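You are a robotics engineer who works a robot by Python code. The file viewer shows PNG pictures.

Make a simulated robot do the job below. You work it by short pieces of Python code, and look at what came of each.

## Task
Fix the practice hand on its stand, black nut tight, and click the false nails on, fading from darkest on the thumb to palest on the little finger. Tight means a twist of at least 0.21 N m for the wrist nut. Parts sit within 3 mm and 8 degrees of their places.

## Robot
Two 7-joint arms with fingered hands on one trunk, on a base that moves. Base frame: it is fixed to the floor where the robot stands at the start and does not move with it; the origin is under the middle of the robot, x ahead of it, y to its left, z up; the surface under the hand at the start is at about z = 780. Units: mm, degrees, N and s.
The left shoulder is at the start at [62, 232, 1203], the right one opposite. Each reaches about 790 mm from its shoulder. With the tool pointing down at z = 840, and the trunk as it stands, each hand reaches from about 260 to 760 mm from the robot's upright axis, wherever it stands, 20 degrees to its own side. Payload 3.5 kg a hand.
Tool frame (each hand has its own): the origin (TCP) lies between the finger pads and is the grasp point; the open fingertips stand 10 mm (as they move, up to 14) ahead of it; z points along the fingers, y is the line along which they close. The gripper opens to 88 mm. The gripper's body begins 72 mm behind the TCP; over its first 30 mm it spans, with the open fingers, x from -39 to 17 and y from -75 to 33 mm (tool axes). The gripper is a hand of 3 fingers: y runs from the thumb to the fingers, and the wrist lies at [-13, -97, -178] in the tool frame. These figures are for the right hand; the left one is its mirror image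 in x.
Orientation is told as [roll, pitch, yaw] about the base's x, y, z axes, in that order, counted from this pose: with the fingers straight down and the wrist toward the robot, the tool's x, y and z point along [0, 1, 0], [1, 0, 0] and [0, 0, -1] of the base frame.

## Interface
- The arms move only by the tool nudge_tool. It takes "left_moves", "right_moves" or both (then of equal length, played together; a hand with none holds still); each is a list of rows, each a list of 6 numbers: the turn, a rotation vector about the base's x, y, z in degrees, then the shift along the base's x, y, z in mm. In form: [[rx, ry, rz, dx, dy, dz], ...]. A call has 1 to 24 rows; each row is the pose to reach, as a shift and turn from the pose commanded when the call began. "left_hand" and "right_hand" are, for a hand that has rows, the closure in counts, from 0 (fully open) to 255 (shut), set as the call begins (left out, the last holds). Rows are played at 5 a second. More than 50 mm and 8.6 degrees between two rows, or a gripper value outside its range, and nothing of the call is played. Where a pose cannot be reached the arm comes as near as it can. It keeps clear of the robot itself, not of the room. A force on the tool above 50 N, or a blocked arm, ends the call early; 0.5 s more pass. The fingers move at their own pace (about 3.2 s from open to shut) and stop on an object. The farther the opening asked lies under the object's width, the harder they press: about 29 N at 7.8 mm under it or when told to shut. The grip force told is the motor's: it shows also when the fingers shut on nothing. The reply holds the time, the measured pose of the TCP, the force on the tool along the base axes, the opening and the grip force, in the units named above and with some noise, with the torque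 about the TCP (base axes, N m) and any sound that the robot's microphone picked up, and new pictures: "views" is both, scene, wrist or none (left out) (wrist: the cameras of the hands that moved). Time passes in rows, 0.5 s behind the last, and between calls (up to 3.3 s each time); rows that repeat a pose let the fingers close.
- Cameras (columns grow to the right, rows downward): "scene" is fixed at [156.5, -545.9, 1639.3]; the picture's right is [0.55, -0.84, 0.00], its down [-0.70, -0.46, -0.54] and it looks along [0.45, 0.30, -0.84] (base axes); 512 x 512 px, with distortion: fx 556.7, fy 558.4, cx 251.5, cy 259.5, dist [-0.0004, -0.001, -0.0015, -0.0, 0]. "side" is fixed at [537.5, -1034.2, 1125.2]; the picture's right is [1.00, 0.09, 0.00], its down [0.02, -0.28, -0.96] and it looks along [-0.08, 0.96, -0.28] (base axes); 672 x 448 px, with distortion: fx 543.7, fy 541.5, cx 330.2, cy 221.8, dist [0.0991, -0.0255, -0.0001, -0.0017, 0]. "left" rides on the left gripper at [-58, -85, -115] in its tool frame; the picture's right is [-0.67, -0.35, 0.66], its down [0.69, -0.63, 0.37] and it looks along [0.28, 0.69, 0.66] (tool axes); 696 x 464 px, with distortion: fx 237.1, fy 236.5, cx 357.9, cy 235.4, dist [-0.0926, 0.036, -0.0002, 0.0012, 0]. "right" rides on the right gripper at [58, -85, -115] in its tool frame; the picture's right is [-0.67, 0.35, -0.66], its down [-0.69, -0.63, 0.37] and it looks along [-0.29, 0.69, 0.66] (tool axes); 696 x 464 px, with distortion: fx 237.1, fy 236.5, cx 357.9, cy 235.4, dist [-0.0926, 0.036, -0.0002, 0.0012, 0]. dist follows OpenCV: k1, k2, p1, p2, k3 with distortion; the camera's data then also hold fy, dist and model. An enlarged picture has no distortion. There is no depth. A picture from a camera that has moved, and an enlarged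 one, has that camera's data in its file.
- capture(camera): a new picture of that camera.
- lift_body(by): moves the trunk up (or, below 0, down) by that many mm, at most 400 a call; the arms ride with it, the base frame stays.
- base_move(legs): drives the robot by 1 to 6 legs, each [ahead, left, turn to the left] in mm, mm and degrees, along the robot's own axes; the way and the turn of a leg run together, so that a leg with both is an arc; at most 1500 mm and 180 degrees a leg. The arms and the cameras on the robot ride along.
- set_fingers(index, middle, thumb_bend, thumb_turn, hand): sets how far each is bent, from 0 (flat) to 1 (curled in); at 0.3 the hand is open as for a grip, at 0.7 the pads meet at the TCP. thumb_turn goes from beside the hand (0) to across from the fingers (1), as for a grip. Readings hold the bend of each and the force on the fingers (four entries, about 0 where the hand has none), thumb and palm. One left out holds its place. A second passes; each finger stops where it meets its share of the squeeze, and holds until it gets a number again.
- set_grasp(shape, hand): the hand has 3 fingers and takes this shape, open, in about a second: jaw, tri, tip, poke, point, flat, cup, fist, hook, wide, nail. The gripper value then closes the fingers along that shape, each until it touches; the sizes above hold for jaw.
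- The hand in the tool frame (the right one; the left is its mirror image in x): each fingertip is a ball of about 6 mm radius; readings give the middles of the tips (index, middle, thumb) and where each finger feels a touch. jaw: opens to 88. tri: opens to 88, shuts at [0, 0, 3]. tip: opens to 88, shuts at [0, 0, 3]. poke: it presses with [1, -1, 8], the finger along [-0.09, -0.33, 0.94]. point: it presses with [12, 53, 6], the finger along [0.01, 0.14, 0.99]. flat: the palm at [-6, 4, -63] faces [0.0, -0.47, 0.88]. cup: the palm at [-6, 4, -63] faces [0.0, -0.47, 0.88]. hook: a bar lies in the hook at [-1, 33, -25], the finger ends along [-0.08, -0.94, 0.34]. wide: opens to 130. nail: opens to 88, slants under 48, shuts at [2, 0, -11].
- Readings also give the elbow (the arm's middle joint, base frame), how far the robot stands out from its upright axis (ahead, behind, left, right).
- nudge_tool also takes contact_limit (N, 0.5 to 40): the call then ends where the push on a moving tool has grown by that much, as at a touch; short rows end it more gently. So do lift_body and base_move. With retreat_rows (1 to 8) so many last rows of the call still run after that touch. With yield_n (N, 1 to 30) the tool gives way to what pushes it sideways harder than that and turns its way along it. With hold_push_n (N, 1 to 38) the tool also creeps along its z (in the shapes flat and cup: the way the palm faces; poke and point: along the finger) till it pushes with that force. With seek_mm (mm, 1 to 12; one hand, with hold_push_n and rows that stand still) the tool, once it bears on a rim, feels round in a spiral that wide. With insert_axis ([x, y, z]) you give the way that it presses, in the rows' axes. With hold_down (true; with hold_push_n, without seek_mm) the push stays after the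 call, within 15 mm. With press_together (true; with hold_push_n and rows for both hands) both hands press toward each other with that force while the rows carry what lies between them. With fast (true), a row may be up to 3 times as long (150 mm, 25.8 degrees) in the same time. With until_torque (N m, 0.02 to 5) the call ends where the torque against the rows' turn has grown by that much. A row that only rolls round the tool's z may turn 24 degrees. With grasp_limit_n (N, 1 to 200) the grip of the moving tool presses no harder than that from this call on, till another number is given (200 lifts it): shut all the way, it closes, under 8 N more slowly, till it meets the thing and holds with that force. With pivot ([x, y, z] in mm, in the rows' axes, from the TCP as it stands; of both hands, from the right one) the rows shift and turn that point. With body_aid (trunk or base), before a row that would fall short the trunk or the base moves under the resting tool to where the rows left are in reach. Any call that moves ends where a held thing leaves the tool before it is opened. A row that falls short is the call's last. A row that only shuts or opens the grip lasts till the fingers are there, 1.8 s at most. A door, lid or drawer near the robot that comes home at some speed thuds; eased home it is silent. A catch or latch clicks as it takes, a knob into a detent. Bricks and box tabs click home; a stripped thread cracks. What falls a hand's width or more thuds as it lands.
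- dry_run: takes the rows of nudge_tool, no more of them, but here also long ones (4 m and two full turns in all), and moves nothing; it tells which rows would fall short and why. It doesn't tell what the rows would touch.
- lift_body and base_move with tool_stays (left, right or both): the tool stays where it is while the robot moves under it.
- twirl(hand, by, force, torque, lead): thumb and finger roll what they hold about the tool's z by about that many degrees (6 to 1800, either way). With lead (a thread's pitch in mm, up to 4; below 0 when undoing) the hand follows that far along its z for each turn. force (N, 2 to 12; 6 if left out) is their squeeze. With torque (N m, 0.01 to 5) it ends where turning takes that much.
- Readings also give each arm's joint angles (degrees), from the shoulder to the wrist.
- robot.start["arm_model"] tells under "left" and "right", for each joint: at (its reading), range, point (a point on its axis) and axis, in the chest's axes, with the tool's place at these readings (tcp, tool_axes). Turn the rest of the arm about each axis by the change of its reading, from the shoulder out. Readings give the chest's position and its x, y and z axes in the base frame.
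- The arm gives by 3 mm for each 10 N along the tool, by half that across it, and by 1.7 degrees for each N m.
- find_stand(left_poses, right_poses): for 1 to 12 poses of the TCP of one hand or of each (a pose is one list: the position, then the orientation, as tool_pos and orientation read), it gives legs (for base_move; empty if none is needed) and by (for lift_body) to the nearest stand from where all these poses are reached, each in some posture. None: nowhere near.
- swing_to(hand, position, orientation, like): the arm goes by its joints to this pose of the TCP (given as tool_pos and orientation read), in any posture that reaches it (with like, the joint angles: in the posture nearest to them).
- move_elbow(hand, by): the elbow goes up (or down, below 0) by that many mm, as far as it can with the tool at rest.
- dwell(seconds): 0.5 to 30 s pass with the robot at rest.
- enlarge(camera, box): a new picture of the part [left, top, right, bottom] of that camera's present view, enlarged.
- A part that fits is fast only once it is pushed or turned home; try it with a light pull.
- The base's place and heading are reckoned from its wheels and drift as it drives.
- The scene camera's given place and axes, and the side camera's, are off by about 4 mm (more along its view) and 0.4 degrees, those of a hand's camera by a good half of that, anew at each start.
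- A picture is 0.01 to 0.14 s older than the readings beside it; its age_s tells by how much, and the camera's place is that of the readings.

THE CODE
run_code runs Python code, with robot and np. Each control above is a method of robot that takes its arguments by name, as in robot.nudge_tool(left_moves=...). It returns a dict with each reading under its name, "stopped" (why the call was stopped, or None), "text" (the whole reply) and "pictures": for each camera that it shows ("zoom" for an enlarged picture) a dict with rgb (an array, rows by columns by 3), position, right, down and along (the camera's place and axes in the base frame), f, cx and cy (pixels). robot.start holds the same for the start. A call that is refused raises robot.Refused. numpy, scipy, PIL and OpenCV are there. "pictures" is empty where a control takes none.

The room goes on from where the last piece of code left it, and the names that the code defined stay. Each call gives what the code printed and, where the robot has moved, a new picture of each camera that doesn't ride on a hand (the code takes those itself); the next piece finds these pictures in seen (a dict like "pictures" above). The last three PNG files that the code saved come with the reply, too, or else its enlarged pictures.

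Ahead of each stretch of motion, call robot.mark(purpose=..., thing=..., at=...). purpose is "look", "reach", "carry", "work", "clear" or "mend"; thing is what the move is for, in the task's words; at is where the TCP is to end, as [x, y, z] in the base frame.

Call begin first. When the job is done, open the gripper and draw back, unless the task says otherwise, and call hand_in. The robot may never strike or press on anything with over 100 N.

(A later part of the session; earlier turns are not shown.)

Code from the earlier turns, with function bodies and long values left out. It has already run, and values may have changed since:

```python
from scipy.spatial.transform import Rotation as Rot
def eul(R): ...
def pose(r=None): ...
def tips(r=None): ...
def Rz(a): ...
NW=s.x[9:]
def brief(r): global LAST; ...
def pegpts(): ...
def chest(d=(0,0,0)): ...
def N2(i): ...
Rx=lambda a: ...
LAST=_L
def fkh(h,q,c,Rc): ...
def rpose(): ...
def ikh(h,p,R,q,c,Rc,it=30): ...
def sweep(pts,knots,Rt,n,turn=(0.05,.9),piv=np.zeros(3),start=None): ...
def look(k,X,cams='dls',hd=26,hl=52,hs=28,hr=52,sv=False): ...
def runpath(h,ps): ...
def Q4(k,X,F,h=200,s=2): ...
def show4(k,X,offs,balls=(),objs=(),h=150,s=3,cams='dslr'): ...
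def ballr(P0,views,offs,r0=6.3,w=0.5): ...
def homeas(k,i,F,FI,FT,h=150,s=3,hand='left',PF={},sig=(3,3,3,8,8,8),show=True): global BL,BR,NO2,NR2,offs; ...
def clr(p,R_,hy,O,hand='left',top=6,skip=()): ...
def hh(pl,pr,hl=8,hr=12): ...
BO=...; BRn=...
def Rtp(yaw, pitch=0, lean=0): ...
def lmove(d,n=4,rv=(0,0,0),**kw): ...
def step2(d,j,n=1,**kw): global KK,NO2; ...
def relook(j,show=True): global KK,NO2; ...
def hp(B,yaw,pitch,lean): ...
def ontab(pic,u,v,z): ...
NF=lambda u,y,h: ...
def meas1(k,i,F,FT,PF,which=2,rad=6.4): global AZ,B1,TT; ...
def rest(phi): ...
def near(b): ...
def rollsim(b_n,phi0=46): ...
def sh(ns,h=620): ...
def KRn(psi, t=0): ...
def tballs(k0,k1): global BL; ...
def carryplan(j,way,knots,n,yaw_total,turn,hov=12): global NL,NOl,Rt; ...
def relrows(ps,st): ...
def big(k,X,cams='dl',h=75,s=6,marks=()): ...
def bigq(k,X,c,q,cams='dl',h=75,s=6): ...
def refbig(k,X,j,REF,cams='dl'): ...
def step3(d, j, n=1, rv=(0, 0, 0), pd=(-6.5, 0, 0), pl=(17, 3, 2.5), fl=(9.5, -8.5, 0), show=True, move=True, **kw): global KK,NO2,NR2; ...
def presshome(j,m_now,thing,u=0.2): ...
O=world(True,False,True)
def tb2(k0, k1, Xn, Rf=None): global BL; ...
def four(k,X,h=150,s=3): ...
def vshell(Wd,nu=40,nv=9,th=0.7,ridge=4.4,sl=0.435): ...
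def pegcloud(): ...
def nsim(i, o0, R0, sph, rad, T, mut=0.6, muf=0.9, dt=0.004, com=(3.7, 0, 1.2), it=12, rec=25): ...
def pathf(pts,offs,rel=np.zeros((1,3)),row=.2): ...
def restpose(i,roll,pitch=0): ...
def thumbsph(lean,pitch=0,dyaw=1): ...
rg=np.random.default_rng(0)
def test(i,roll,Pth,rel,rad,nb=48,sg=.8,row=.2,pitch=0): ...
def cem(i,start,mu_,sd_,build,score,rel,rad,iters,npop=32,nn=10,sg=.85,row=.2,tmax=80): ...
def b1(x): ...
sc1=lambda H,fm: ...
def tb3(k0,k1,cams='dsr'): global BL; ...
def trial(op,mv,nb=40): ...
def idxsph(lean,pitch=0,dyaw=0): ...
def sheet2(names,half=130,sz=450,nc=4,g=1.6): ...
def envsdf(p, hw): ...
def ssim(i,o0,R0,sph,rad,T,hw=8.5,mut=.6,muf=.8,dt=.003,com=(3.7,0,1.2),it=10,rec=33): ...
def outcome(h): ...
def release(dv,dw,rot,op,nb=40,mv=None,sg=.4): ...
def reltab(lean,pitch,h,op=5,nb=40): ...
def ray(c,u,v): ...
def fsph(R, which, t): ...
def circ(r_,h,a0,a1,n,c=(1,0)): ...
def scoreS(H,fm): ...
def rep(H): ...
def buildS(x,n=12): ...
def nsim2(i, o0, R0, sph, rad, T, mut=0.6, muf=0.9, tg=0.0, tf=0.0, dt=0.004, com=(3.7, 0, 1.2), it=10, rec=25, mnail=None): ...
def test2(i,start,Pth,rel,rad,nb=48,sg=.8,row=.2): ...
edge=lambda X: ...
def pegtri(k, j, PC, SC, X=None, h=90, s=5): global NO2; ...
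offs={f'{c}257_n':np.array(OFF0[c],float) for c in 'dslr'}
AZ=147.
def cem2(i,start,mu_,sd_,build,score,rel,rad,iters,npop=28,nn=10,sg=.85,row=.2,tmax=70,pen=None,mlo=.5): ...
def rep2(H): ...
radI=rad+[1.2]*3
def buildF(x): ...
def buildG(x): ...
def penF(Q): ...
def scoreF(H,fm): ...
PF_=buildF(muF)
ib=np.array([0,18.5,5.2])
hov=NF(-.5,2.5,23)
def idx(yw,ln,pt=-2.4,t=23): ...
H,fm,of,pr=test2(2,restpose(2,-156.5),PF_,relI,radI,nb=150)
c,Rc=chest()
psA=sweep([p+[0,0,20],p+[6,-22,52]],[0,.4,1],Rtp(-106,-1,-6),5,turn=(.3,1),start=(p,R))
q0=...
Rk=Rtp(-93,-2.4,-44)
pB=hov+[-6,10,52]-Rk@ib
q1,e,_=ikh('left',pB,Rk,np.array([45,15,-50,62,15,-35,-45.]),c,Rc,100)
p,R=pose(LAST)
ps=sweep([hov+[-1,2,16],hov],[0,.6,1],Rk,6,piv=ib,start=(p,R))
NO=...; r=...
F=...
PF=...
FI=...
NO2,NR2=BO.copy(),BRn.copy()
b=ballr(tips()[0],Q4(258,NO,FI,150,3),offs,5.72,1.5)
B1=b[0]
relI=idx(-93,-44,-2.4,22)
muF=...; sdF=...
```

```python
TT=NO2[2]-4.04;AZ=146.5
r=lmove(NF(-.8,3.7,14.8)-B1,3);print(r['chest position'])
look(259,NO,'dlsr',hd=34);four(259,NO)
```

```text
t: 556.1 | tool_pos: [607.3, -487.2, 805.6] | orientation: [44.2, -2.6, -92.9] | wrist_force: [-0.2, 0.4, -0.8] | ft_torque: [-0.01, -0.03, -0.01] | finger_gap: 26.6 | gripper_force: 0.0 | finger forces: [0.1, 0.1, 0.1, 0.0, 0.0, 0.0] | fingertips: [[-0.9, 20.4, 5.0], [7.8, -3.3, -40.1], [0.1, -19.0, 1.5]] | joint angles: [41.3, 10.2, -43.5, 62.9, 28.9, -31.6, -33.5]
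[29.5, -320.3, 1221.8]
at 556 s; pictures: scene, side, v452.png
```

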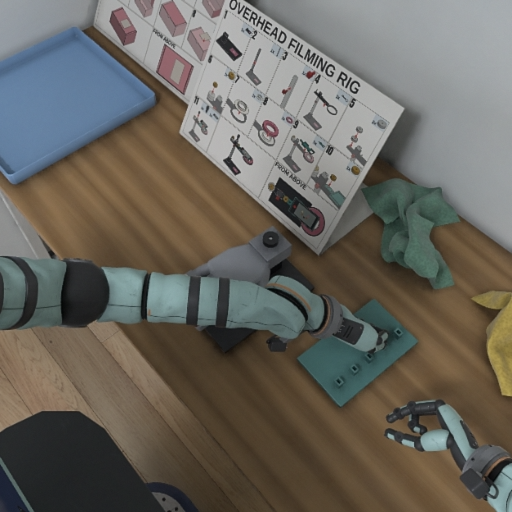

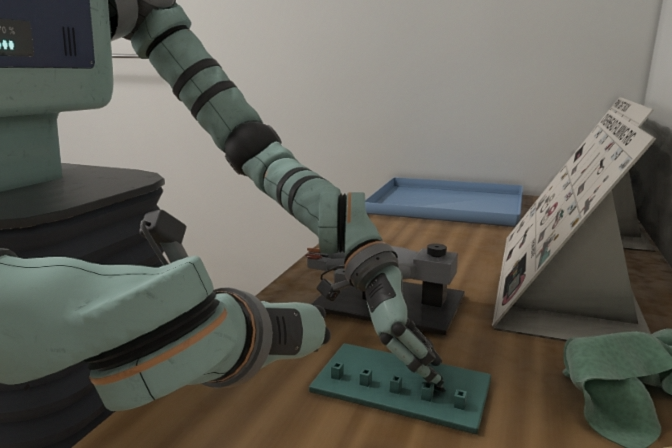

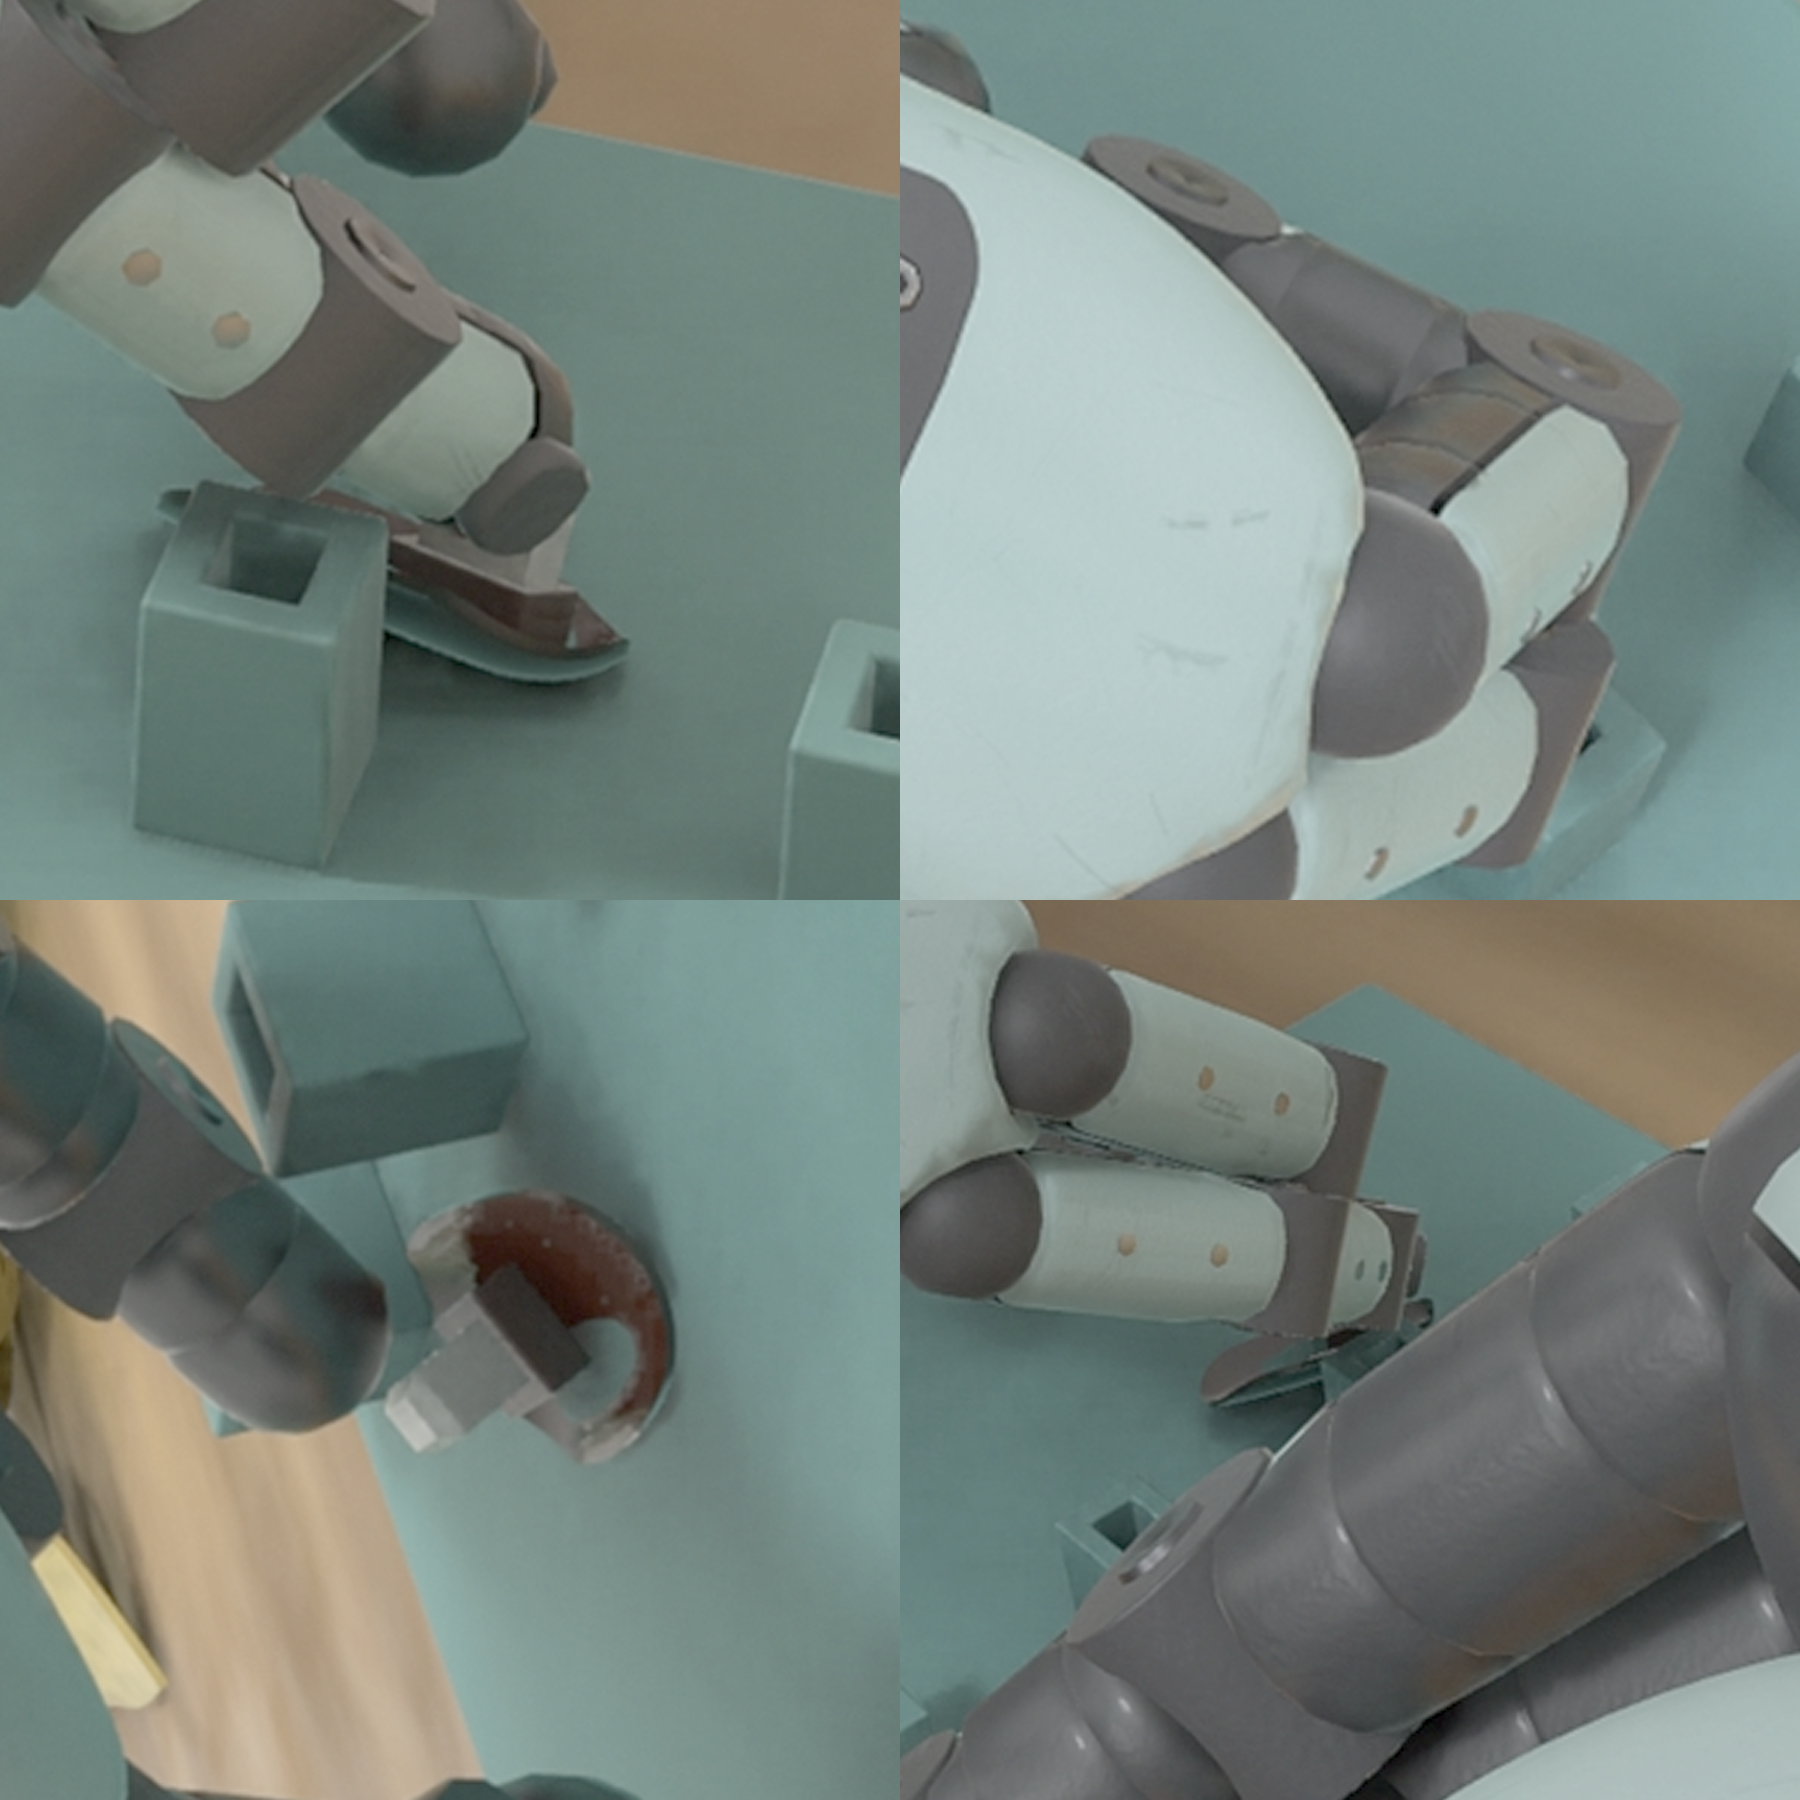

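```python
F['l']=[(408,1250),(436,1215),(495,1195),(555,1192),(612,1220),(660,1285),(675,1350),(657,1410),(612,1456),(580,1463)]
PF['l']=[(418,1367),(385,1398),(387,1420),(414,1452),(441,1452),(480,1425)]
FI={'d':[(527,333),(555,363),(572,396),(573,433)],'l':[(378,1292),(391,1335),(380,1378),(347,1418),(300,1433),(255,1424)]}
homeas(259,2,F,None,None,PF=PF,sig=(.1,.1,.1,1,1,1),show=False)
b=ballr(B1+(NF(-.8,3.7,14.8)-B1),Q4(259,NO,FI,150,3),offs,5.72,1.5);B1=b[0];s1=(B1-NF(0,0,0))@Rz(AZ);print(b[1:],s1)
PF_=buildF(muF);Q=np.r_[[s1],PF_[2:]];print(Q.round(1))
H,fm,of,pr=test2(2,restpose(2,-156.5),Q,relI,radI,nb=200,sg=.7);rep2(H);ok=abs(H[-1,:,3])<70;print(np.percentile(fm,[50,90,100]))
for nm,v in zip(['du','dy','dh','mut'],np.c_[of,pr].T):
    o_=np.argsort(v);print(nm,[(float(v[a].mean().round(1)),float(ok[a].mean().round(2))) for a in np.array_split(o_,5)])
p,R=pose(LAST);print(min(clr(p+NF(*q)-B1,R,19,O,top=1,skip=('tray','brown','post3','table','post4')) for q in Q))
```

```text
nail [-0.01  0.    0.    0.2  -0.12  0.4 ] peg tip [ 0.    0.03 -6.  ] cost 18.2 {'d259_n': [1.9, 1.2], 'l259_n': [-17.3, 8.6]}
nail in left tool [-9.07 13.65 14.84] [-131.72   26.5   -64.5 ]
nail in right tool [-54.71 184.85  67.54] [-36.33 120.35  89.54]
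(np.float64(5.74), np.float64(0.45)) [-0.44  4.23 14.94]
[[ -0.4   4.2  14.9]
 [ -0.9   3.1  13.8]
 [ -0.9  -3.1  13.8]
 [ -1.   -6.5  15.4]
 [ -1.1 -14.   15.6]
 [ -1.1 -17.6  15.9]
 [ -1.2 -28.1  17.5]
 [ -1.3 -29.1  22.5]]
  up 0.0 az [6. 6. 6. 6. 6.] pos [  2.5 -25.4] [0. 0.] roll 0.0
  side- 0.86 az [-22.  -5.  -3.  -2.   6.] pos [  0.1 -20.4] [0.4 3. ] roll -43.0
  flip 0.14 az [-6. -1.  2.  8. 40.] pos [-0.1 -5.9] [0.7 8.7] roll 157.0
[0.48 0.67 0.89]
du [(-1.0, 0.78), (-0.4, 0.9), (-0.1, 0.92), (0.3, 0.82), (0.9, 0.88)]
dy [(-1.0, 0.9), (-0.3, 0.92), (0.1, 0.9), (0.4, 0.78), (0.9, 0.8)]
dh [(-1.0, 0.8), (-0.5, 0.98), (-0.1, 1.0), (0.3, 0.88), (1.0, 0.65)]
mut [(0.7, 0.57), (0.8, 0.92), (0.9, 0.95), (1.1, 0.9), (1.2, 0.95)]
[(16.3, 'cam', 'f0')]
at 556 s; pictures: none, as the robot has not moved
```

```python
Q=np.array([[-.8,2.8,13.6],[-.9,-2.6,13.7],[-1,-7,15.1],[-1.1,-12.5,15.5]])
robot.mark(purpose='mend',thing='brown false nail',at=(p+NF(-1.3,-29,22.5)-B1).round(1).tolist())
r=robot.nudge_tool(left_moves=[[0,0,0,*map(float,(NF(*q)-B1).round(2))] for q in Q]);brief(r);print(r['chest position'])
NO=NF(2,-11,10);look(260,NO,'dlsr',hd=34);four(260,NO)
```

```text
t: 557.4 | tool_pos: [616.4, -471.4, 805.1] | orientation: [44.2, -2.5, -93.0] | wrist_force: [-0.2, 0.1, 0.5] | ft_torque: [-0.02, 0.0, 0.0] | finger_gap: 26.6 | gripper_force: 0.0 | finger forces: [0.6, 0.0, 0.0, 0.1, 0.0, 0.1] | fingertips: [[-0.4, 16.7, 3.4], [7.2, -2.9, -40.7], [0.1, -19.0, 1.5]] | touch: [[-3.6, 20.8, 4.3], -, -] | joint angles: [41.8, 12.6, -44.6, 62.9, 31.9, -30.3, -34.9]
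[29.5, -320.0, 1221.8]
at 557 s; pictures: scene, side, v453.png
```

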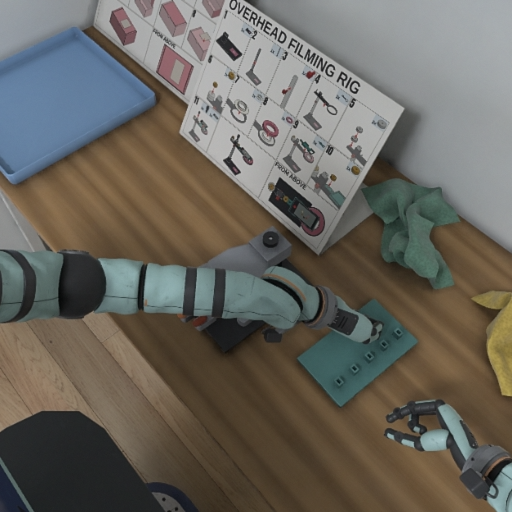

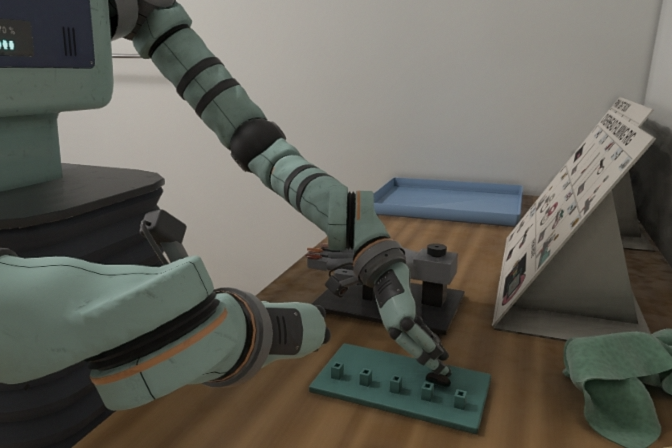

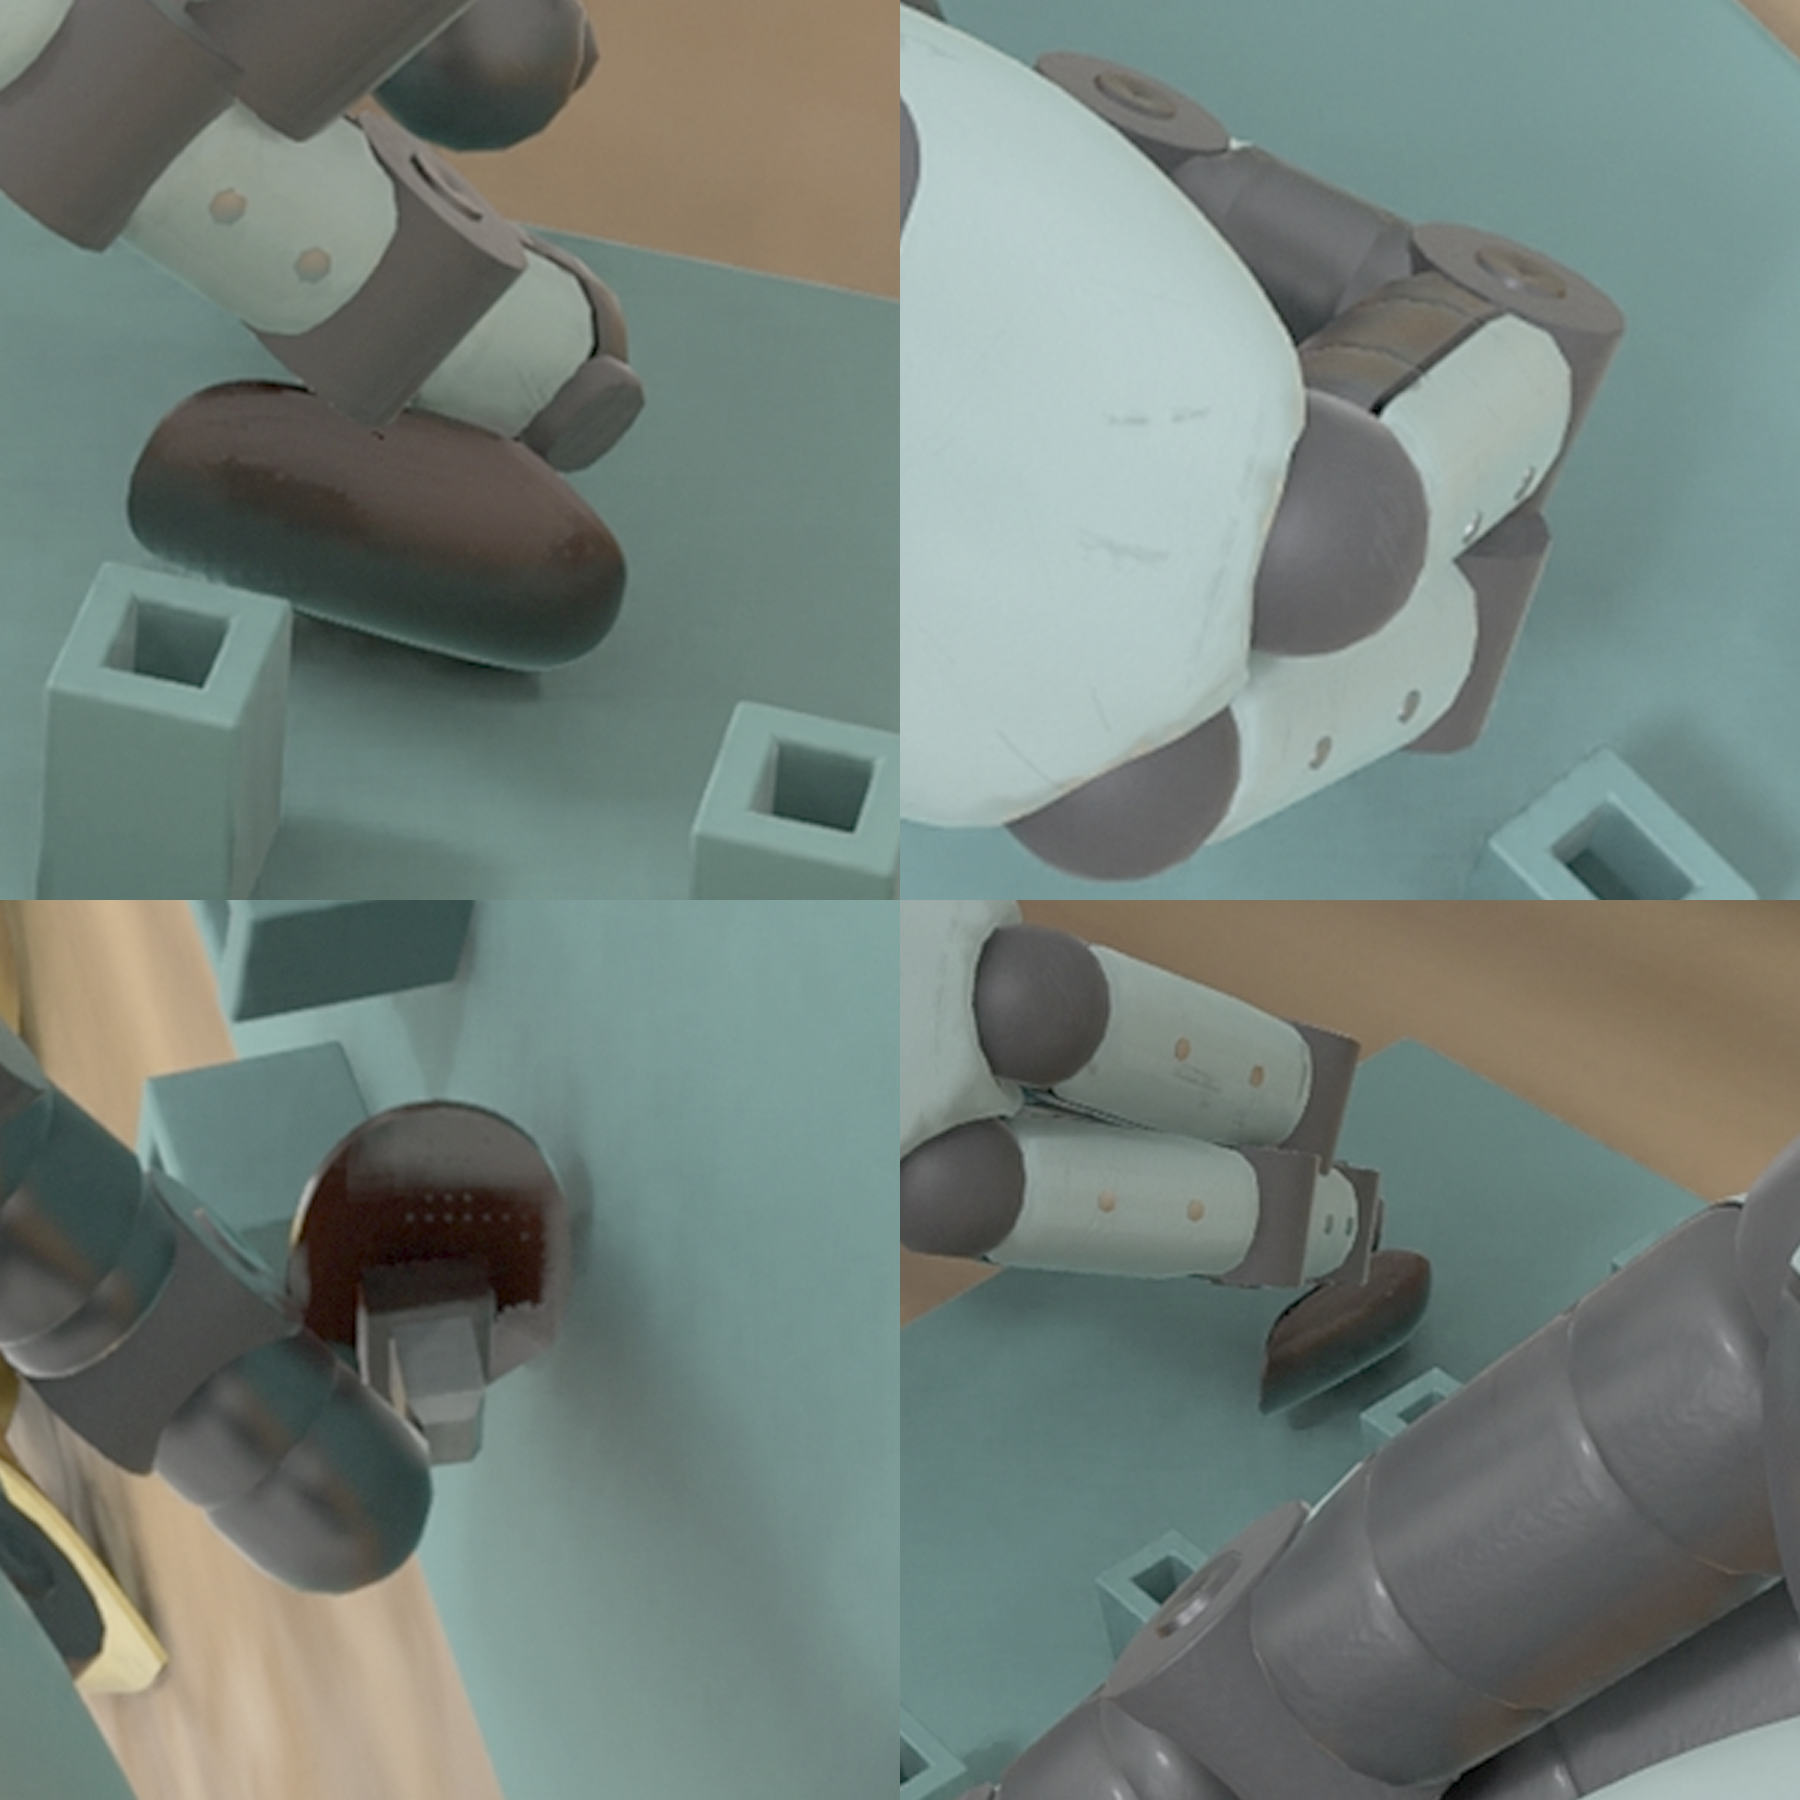

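```python
NOb=np.r_[NO2[:2],TT];NFb=lambda u,y,h:NOb+Rz(AZ)@[u,y,h]
NO2=NFb(0,-8,8);NR2=Rz(AZ)@Rx(-105)
F={'d':[(250,380),(195,392),(150,435),(128,500),(145,547),(180,566),(320,618),(420,650),(530,670),(590,652),(622,605),(622,550),(590,505),(545,465),(300,386)],'l':[(440,1100),(380,1112),(325,1160),(293,1240),(495,1115),(545,1160),(568,1230),(560,1310),(545,1352),(500,1378)],'r':[(1261,1412),(1262,1350),(1285,1310),(1400,1251),(1428,1260),(1428,1310),(1395,1345),(1320,1388)]}
PF={'l':[(487,1385),(483,1432),(475,1458),(440,1463)]}
FI={'d':[(585,258),(612,288),(627,322),(628,358)],'l':[(422,1455),(433,1498),(420,1545),(385,1582),(338,1594),(295,1584)]}
homeas(260,2,F,None,None,PF=PF,sig=(4,4,4,12,8,10),show=False)
b=ballr(tips()[0],Q4(260,NO,FI,150,3),offs,5.72,1.5);B1=b[0];s1=(B1-NOb)@Rz(AZ);o1=(NO2-NOb)@Rz(AZ);R1=Rz(-AZ)@NR2
print(b[1:],s1,o1,Rot.from_matrix(R1).as_euler('xyz',degrees=True),(o1+vshell(NW[2])@R1.T)[:,2].min(),(B1-NO2)@NR2)
show4(260,NO,offs,[B1],[NO2+N2(2)@NR2.T,NO2+pegpts()@NR2.T],150,3,cams='dlr')
```

```text
nail [ -1.2   -0.27   1.01  11.21 -17.72 -13.04] peg tip [ 0.81  0.46 -4.6 ] cost 11.0 {'d260_n': [0.8, 1.2], 'l260_n': [-6.6, 20.2], 'r260_n': [-10.2, -22.0]}
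nail in left tool [-9.79 23.23  7.74] [-88.8  -29.63 -51.15]
nail in right tool [-49.29 190.69  67.6 ] [-19.97 120.73  14.15]
(np.float64(5.77), np.float64(0.57)) [ -0.61 -13.66  16.22] [-1.2  -6.96  8.  ] [-97.18  -7.4   20.64] 0.2203859503409893 [-0.73 -7.51 -7.48]
at 557 s; pictures: v454.png
```

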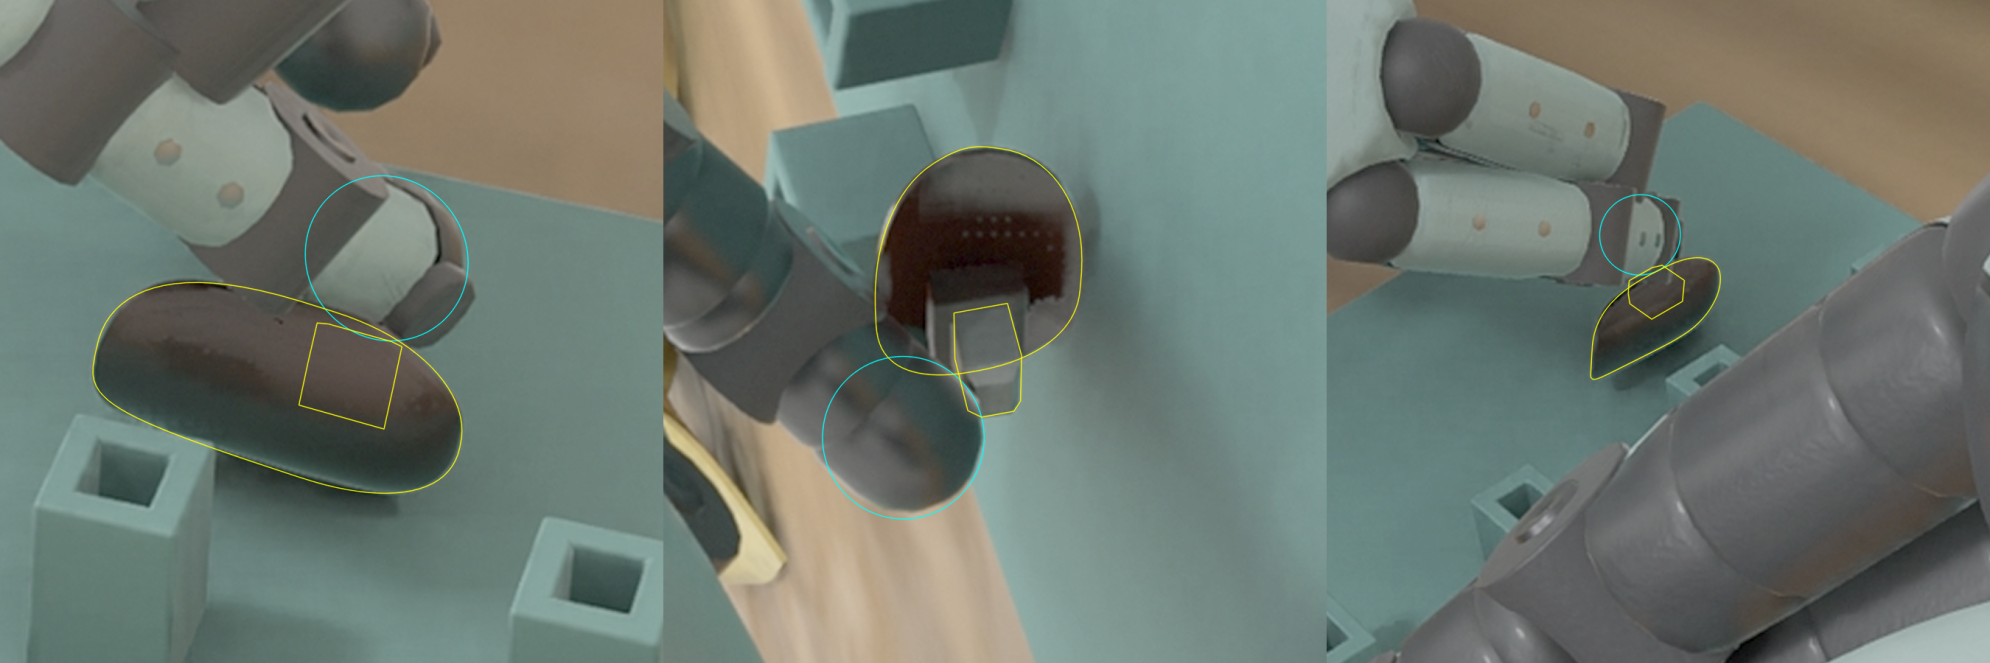

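```python
import inspect
look(261,NO,'dlsr',hd=34);four(261,NO)
```

```text
at 557 s; pictures: v455.png
```

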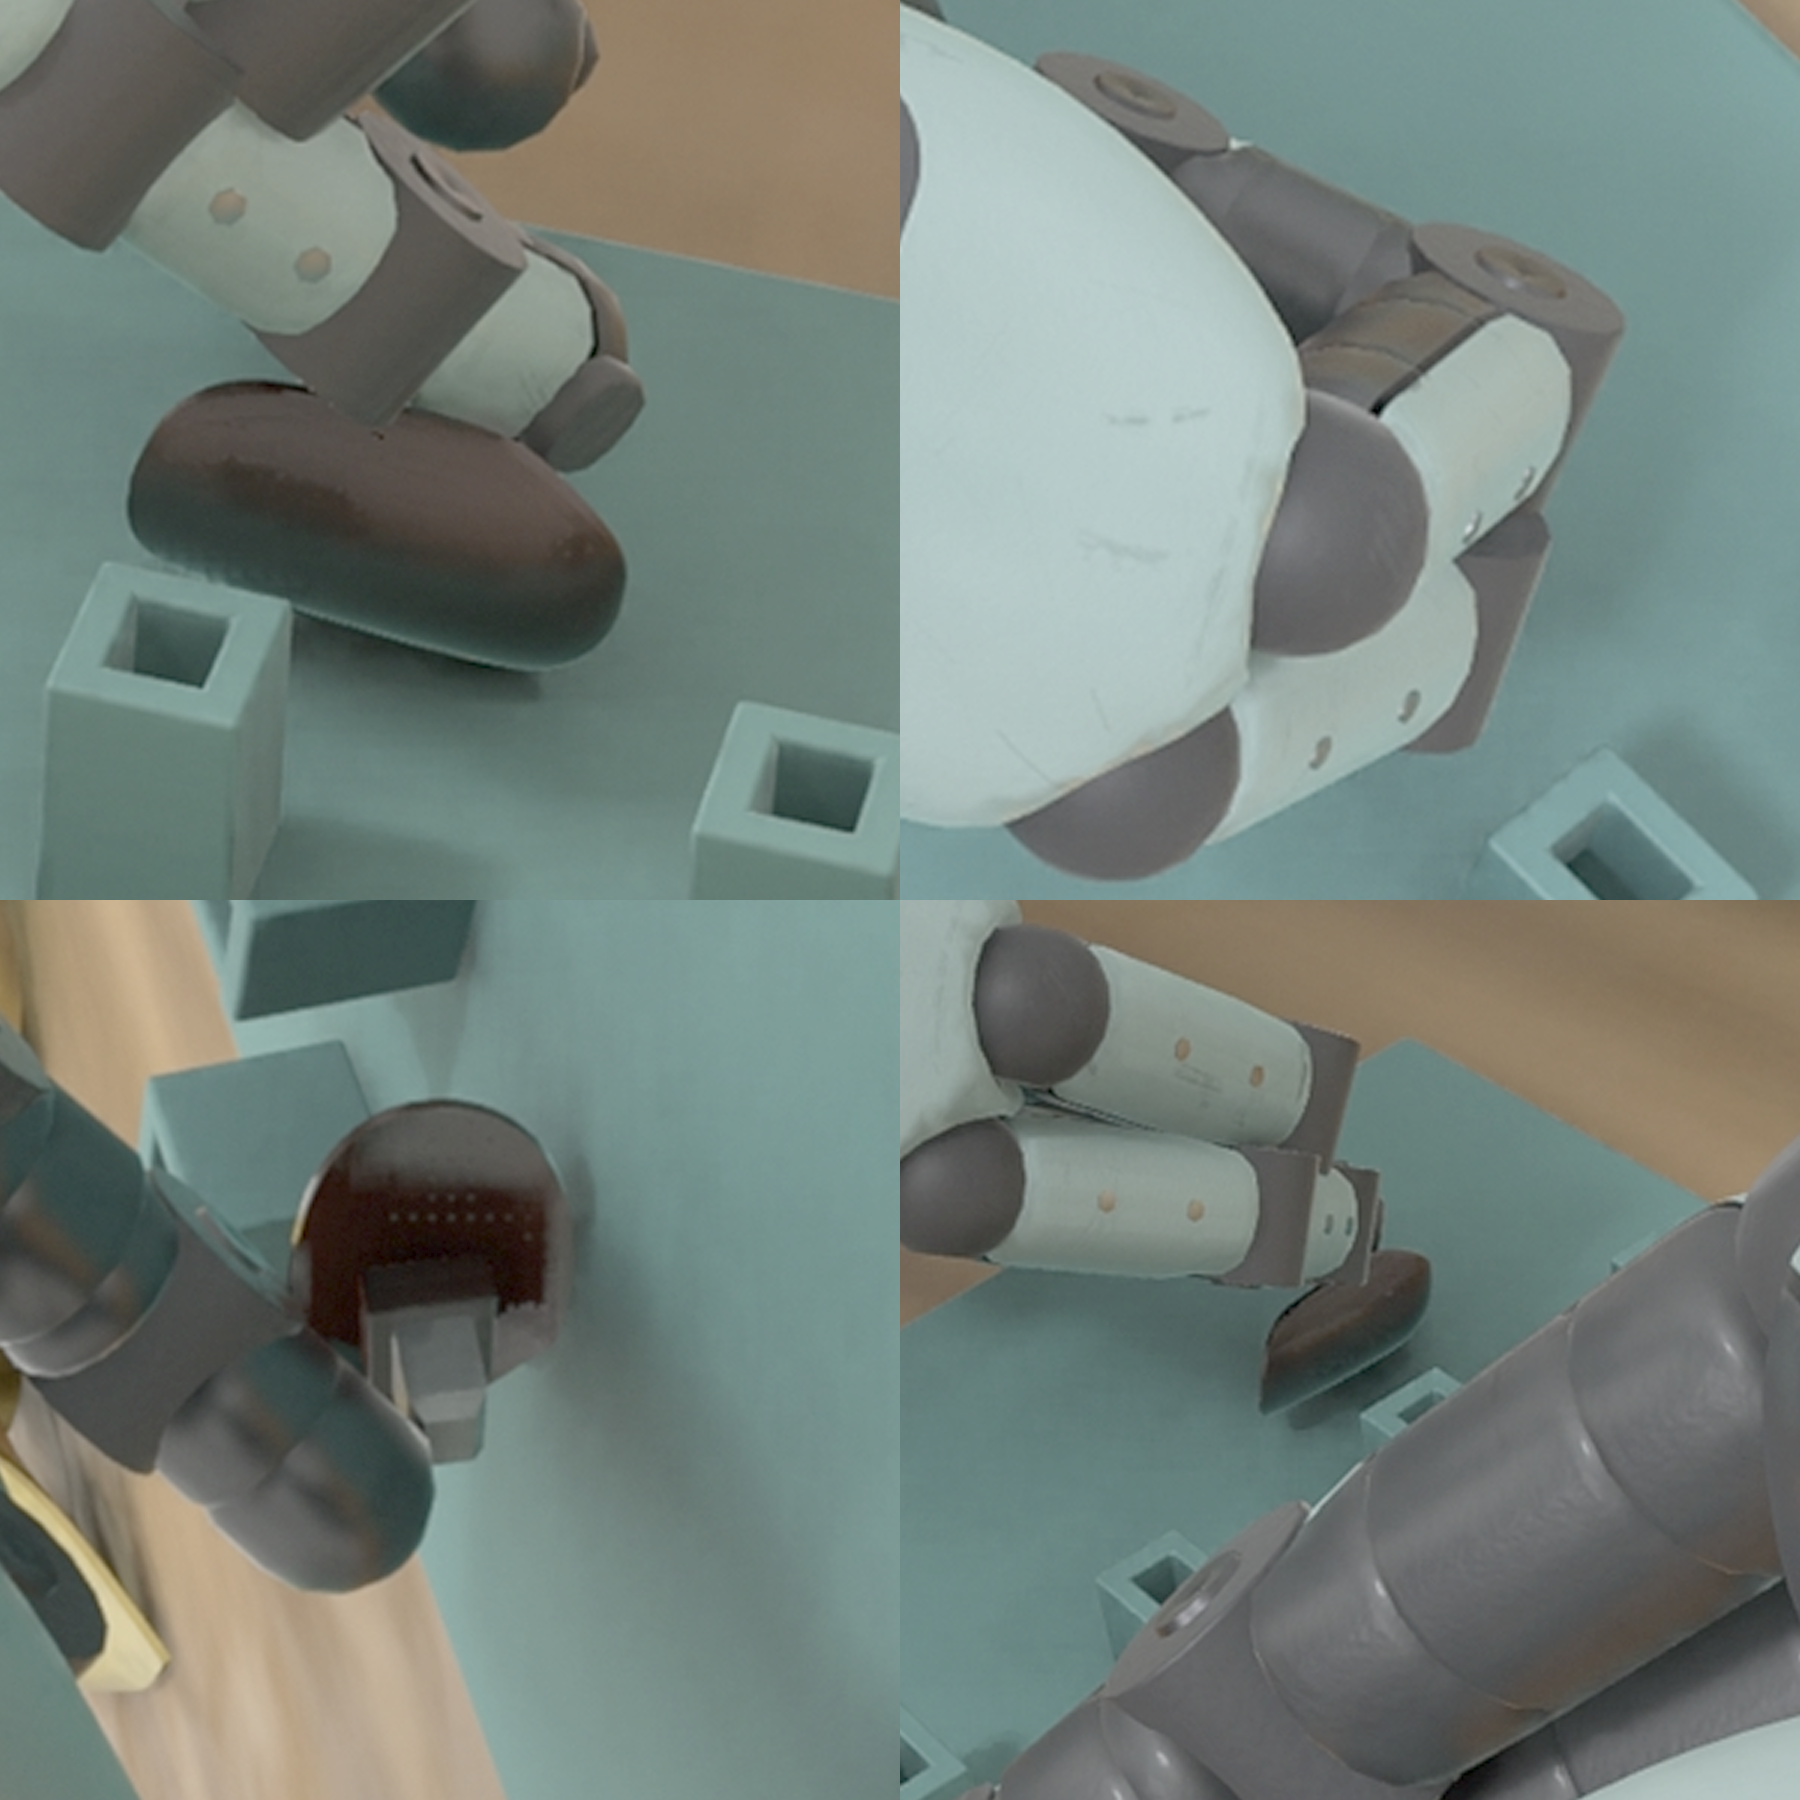

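```python
print(o1,s1,Rot.from_matrix(R1).as_euler('xyz',degrees=True))
relI=idx(-93,-44);print(relI.round(1),radI)
for nm,pth in {'plan':[s1,(-1.1,-17.6,15.9),(-1.2,-28,17.5),(-1.3,-29,22.5)],
 'down':[s1,(0,-16,14.7),(1,-19,13.5),(3,-26,14.5),(3.5,-28,22)],
 'bias':[s1,(0.5,-17.6,15.4),(3.5,-27,16.5),(4,-29,22.5)]}.items():
    H,fm,of,pr=test2(2,(o1,R1),np.array([list(q) for q in pth]),relI,radI,nb=32,sg=.35)
    print(nm);rep2(H);print(np.percentile(fm,[50,90]))
```

```text
[-1.2  -6.96  8.  ] [ -0.61 -13.66  16.22] [-97.18  -7.4   20.64]
[[ 0.   0.   0. ]
 [ 2.2  3.8  4.1]
 [ 4.4  7.6  8.1]
 [-6.9  0.4 -2.2]
 [-3.9  2.4 -5.7]
 [-5.5  1.4 -4.1]
 [-5.8  1.6  0.1]
 [-2.2  3.9 -4.1]
 [-3.3  3.9 -0.7]] [5.75, 5.75, 5.75, 0.6, 0.6, 0.6, 1.2, 1.2, 1.2]
plan
  flip 1.0 az [18. 19. 19. 21. 23.] pos [-3.9  3.4] [0.1 0.2] roll 157.0
[0.   0.01]
down
  side- 0.69 az [ 4. 20. 20. 21. 23.] pos [  2.3 -12.8] [0.4 0.2] roll -43.0
  flip 0.31 az [19. 19. 19. 20. 21.] pos [-3.8  3.4] [0.1 0.2] roll 157.0
[0.04 0.18]
bias
  flip 1.0 az [18. 19. 20. 21. 38.] pos [-4.   3.3] [0.5 0.5] roll 157.0
[0.   0.01]
at 557 s; pictures: none, as the robot has not moved
```

```python
def test3(i,start,Pth,rel,rad,nb=48,sg=.6,row=.2,spring=np.zeros(3)):
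    Pth=np.array([list(q) for q in Pth],float);L=np.r_[0,np.cumsum(np.linalg.norm(np.diff(Pth,axis=0),axis=1))];w=np.minimum(1,L/4)
    of=rg.normal(0,sg,(nb,3))+rg.uniform(0,1,(nb,1))*spring;Pb=Pth[:,None]+w[:,None,None]*of
    o_,R_=start;pr=np.c_[rg.uniform(.6,1.3,nb),rg.uniform(.9,1.6,nb),rg.uniform(.4,1.1,nb),rg.uniform(0,9,nb),rg.uniform(0,5,nb)]
    H,fm=nsim2(i,np.tile(o_,(nb,1)),np.tile(R_,(nb,1,1)),pathf(Pb,0,rel,row),rad,row*len(Pth)+.3,mut=pr[:,0],muf=pr[:,1],mnail=pr[:,2],tg=pr[:,3],tf=pr[:,4])
    return H,fm,of,pr
spr=np.array([-.7,1.2,-1.4])
for nm,d in {'a':[(0,0,0),(1.2,-2.8,-1.2),(2.3,-5.6,-2.7),(5,-13,-2),(5.5,-15,6)],
 'b':[(0,0,0),(1.2,-2.8,-.8),(2.3,-5.6,-2.0),(5,-13,-1),(5.5,-15,6)],
 'c':[(0,0,0),(1.0,-2.5,-1.4),(2.0,-5.0,-3.2),(5,-13,-2),(5.5,-15,6)]}.items():
    H,fm,of,pr=test3(2,(o1,R1),s1+np.array(d),relI,radI,nb=48,sg=.5,spring=spr)
    print(nm);rep2(H);print(np.percentile(fm,[50,90]),np.median(H[:,:,3],1).round())
print((s1-o1)@R1)
```

```text
a
  up 0.08 az [32. 35. 43. 50. 54.] pos [  8.1 -13.8] [1.2 1.1] roll 0.0
  side- 0.85 az [ 5. 21. 22. 23. 36.] pos [  2.8 -12.3] [0.5 0.5] roll -43.0
  flip 0.06 az [21. 22. 24. 28. 31.] pos [-4.5  2.7] [0.7 0.3] roll 157.0
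[0.21 0.52] [-97. -87. -81. -76. -60. -42. -42. -43. -43. -43. -43. -43. -43.]
b
  side- 0.83 az [10. 21. 22. 22. 25.] pos [  2.6 -12.5] [0.3 0.4] roll -43.0
  flip 0.17 az [21. 21. 22. 30. 56.] pos [-4.8  1.9] [1.4 2.3] roll 157.0
[0.07 0.28] [-99. -91. -83. -78. -50. -42. -42. -43. -43. -43. -43. -43. -43.]
c
  up 0.19 az [29. 32. 32. 34. 45.] pos [  7.2 -15.1] [0.6 0.5] roll 0.0
  side- 0.79 az [18. 21. 22. 24. 29.] pos [  3.  -12.4] [0.3 0.2] roll -43.0
  flip 0.02 az [94. 94. 94. 94. 94.] pos [-7.9 -7.8] [0. 0.] roll 156.0
[0.4  0.78] [-96. -88. -81. -75. -63. -40. -42. -43. -43. -43. -43. -43. -43.]
[-0.73 -7.51 -7.48]
at 557 s; pictures: none, as the robot has not moved
```

```python
d=Rz(AZ)@[2.1,-5.3,-2.9]
robot.mark(purpose='mend',thing='brown false nail',at=(pose(LAST)[0]+d).round().tolist())
r=lmove(d,4)
look(262,NO,'dlsr',hd=34);four(262,NO)
```

```text
t: 558.6 | tool_pos: [616.9, -466.8, 801.9] | orientation: [44.2, -2.5, -93.0] | wrist_force: [0.7, -0.9, 1.1] | ft_torque: [0.01, -0.02, 0.03] | finger_gap: 25.6 | gripper_force: 0.0 | finger forces: [0.0, 0.1, 0.0, 0.1, 0.0, 0.0] | fingertips: [[-0.3, 20.0, 4.0], [7.2, -2.9, -40.7], [0.1, -19.0, 1.5]] | joint angles: [41.5, 13.4, -44.9, 63.2, 32.4, -29.7, -35.3]
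at 559 s; pictures: scene, side, v456.png
```

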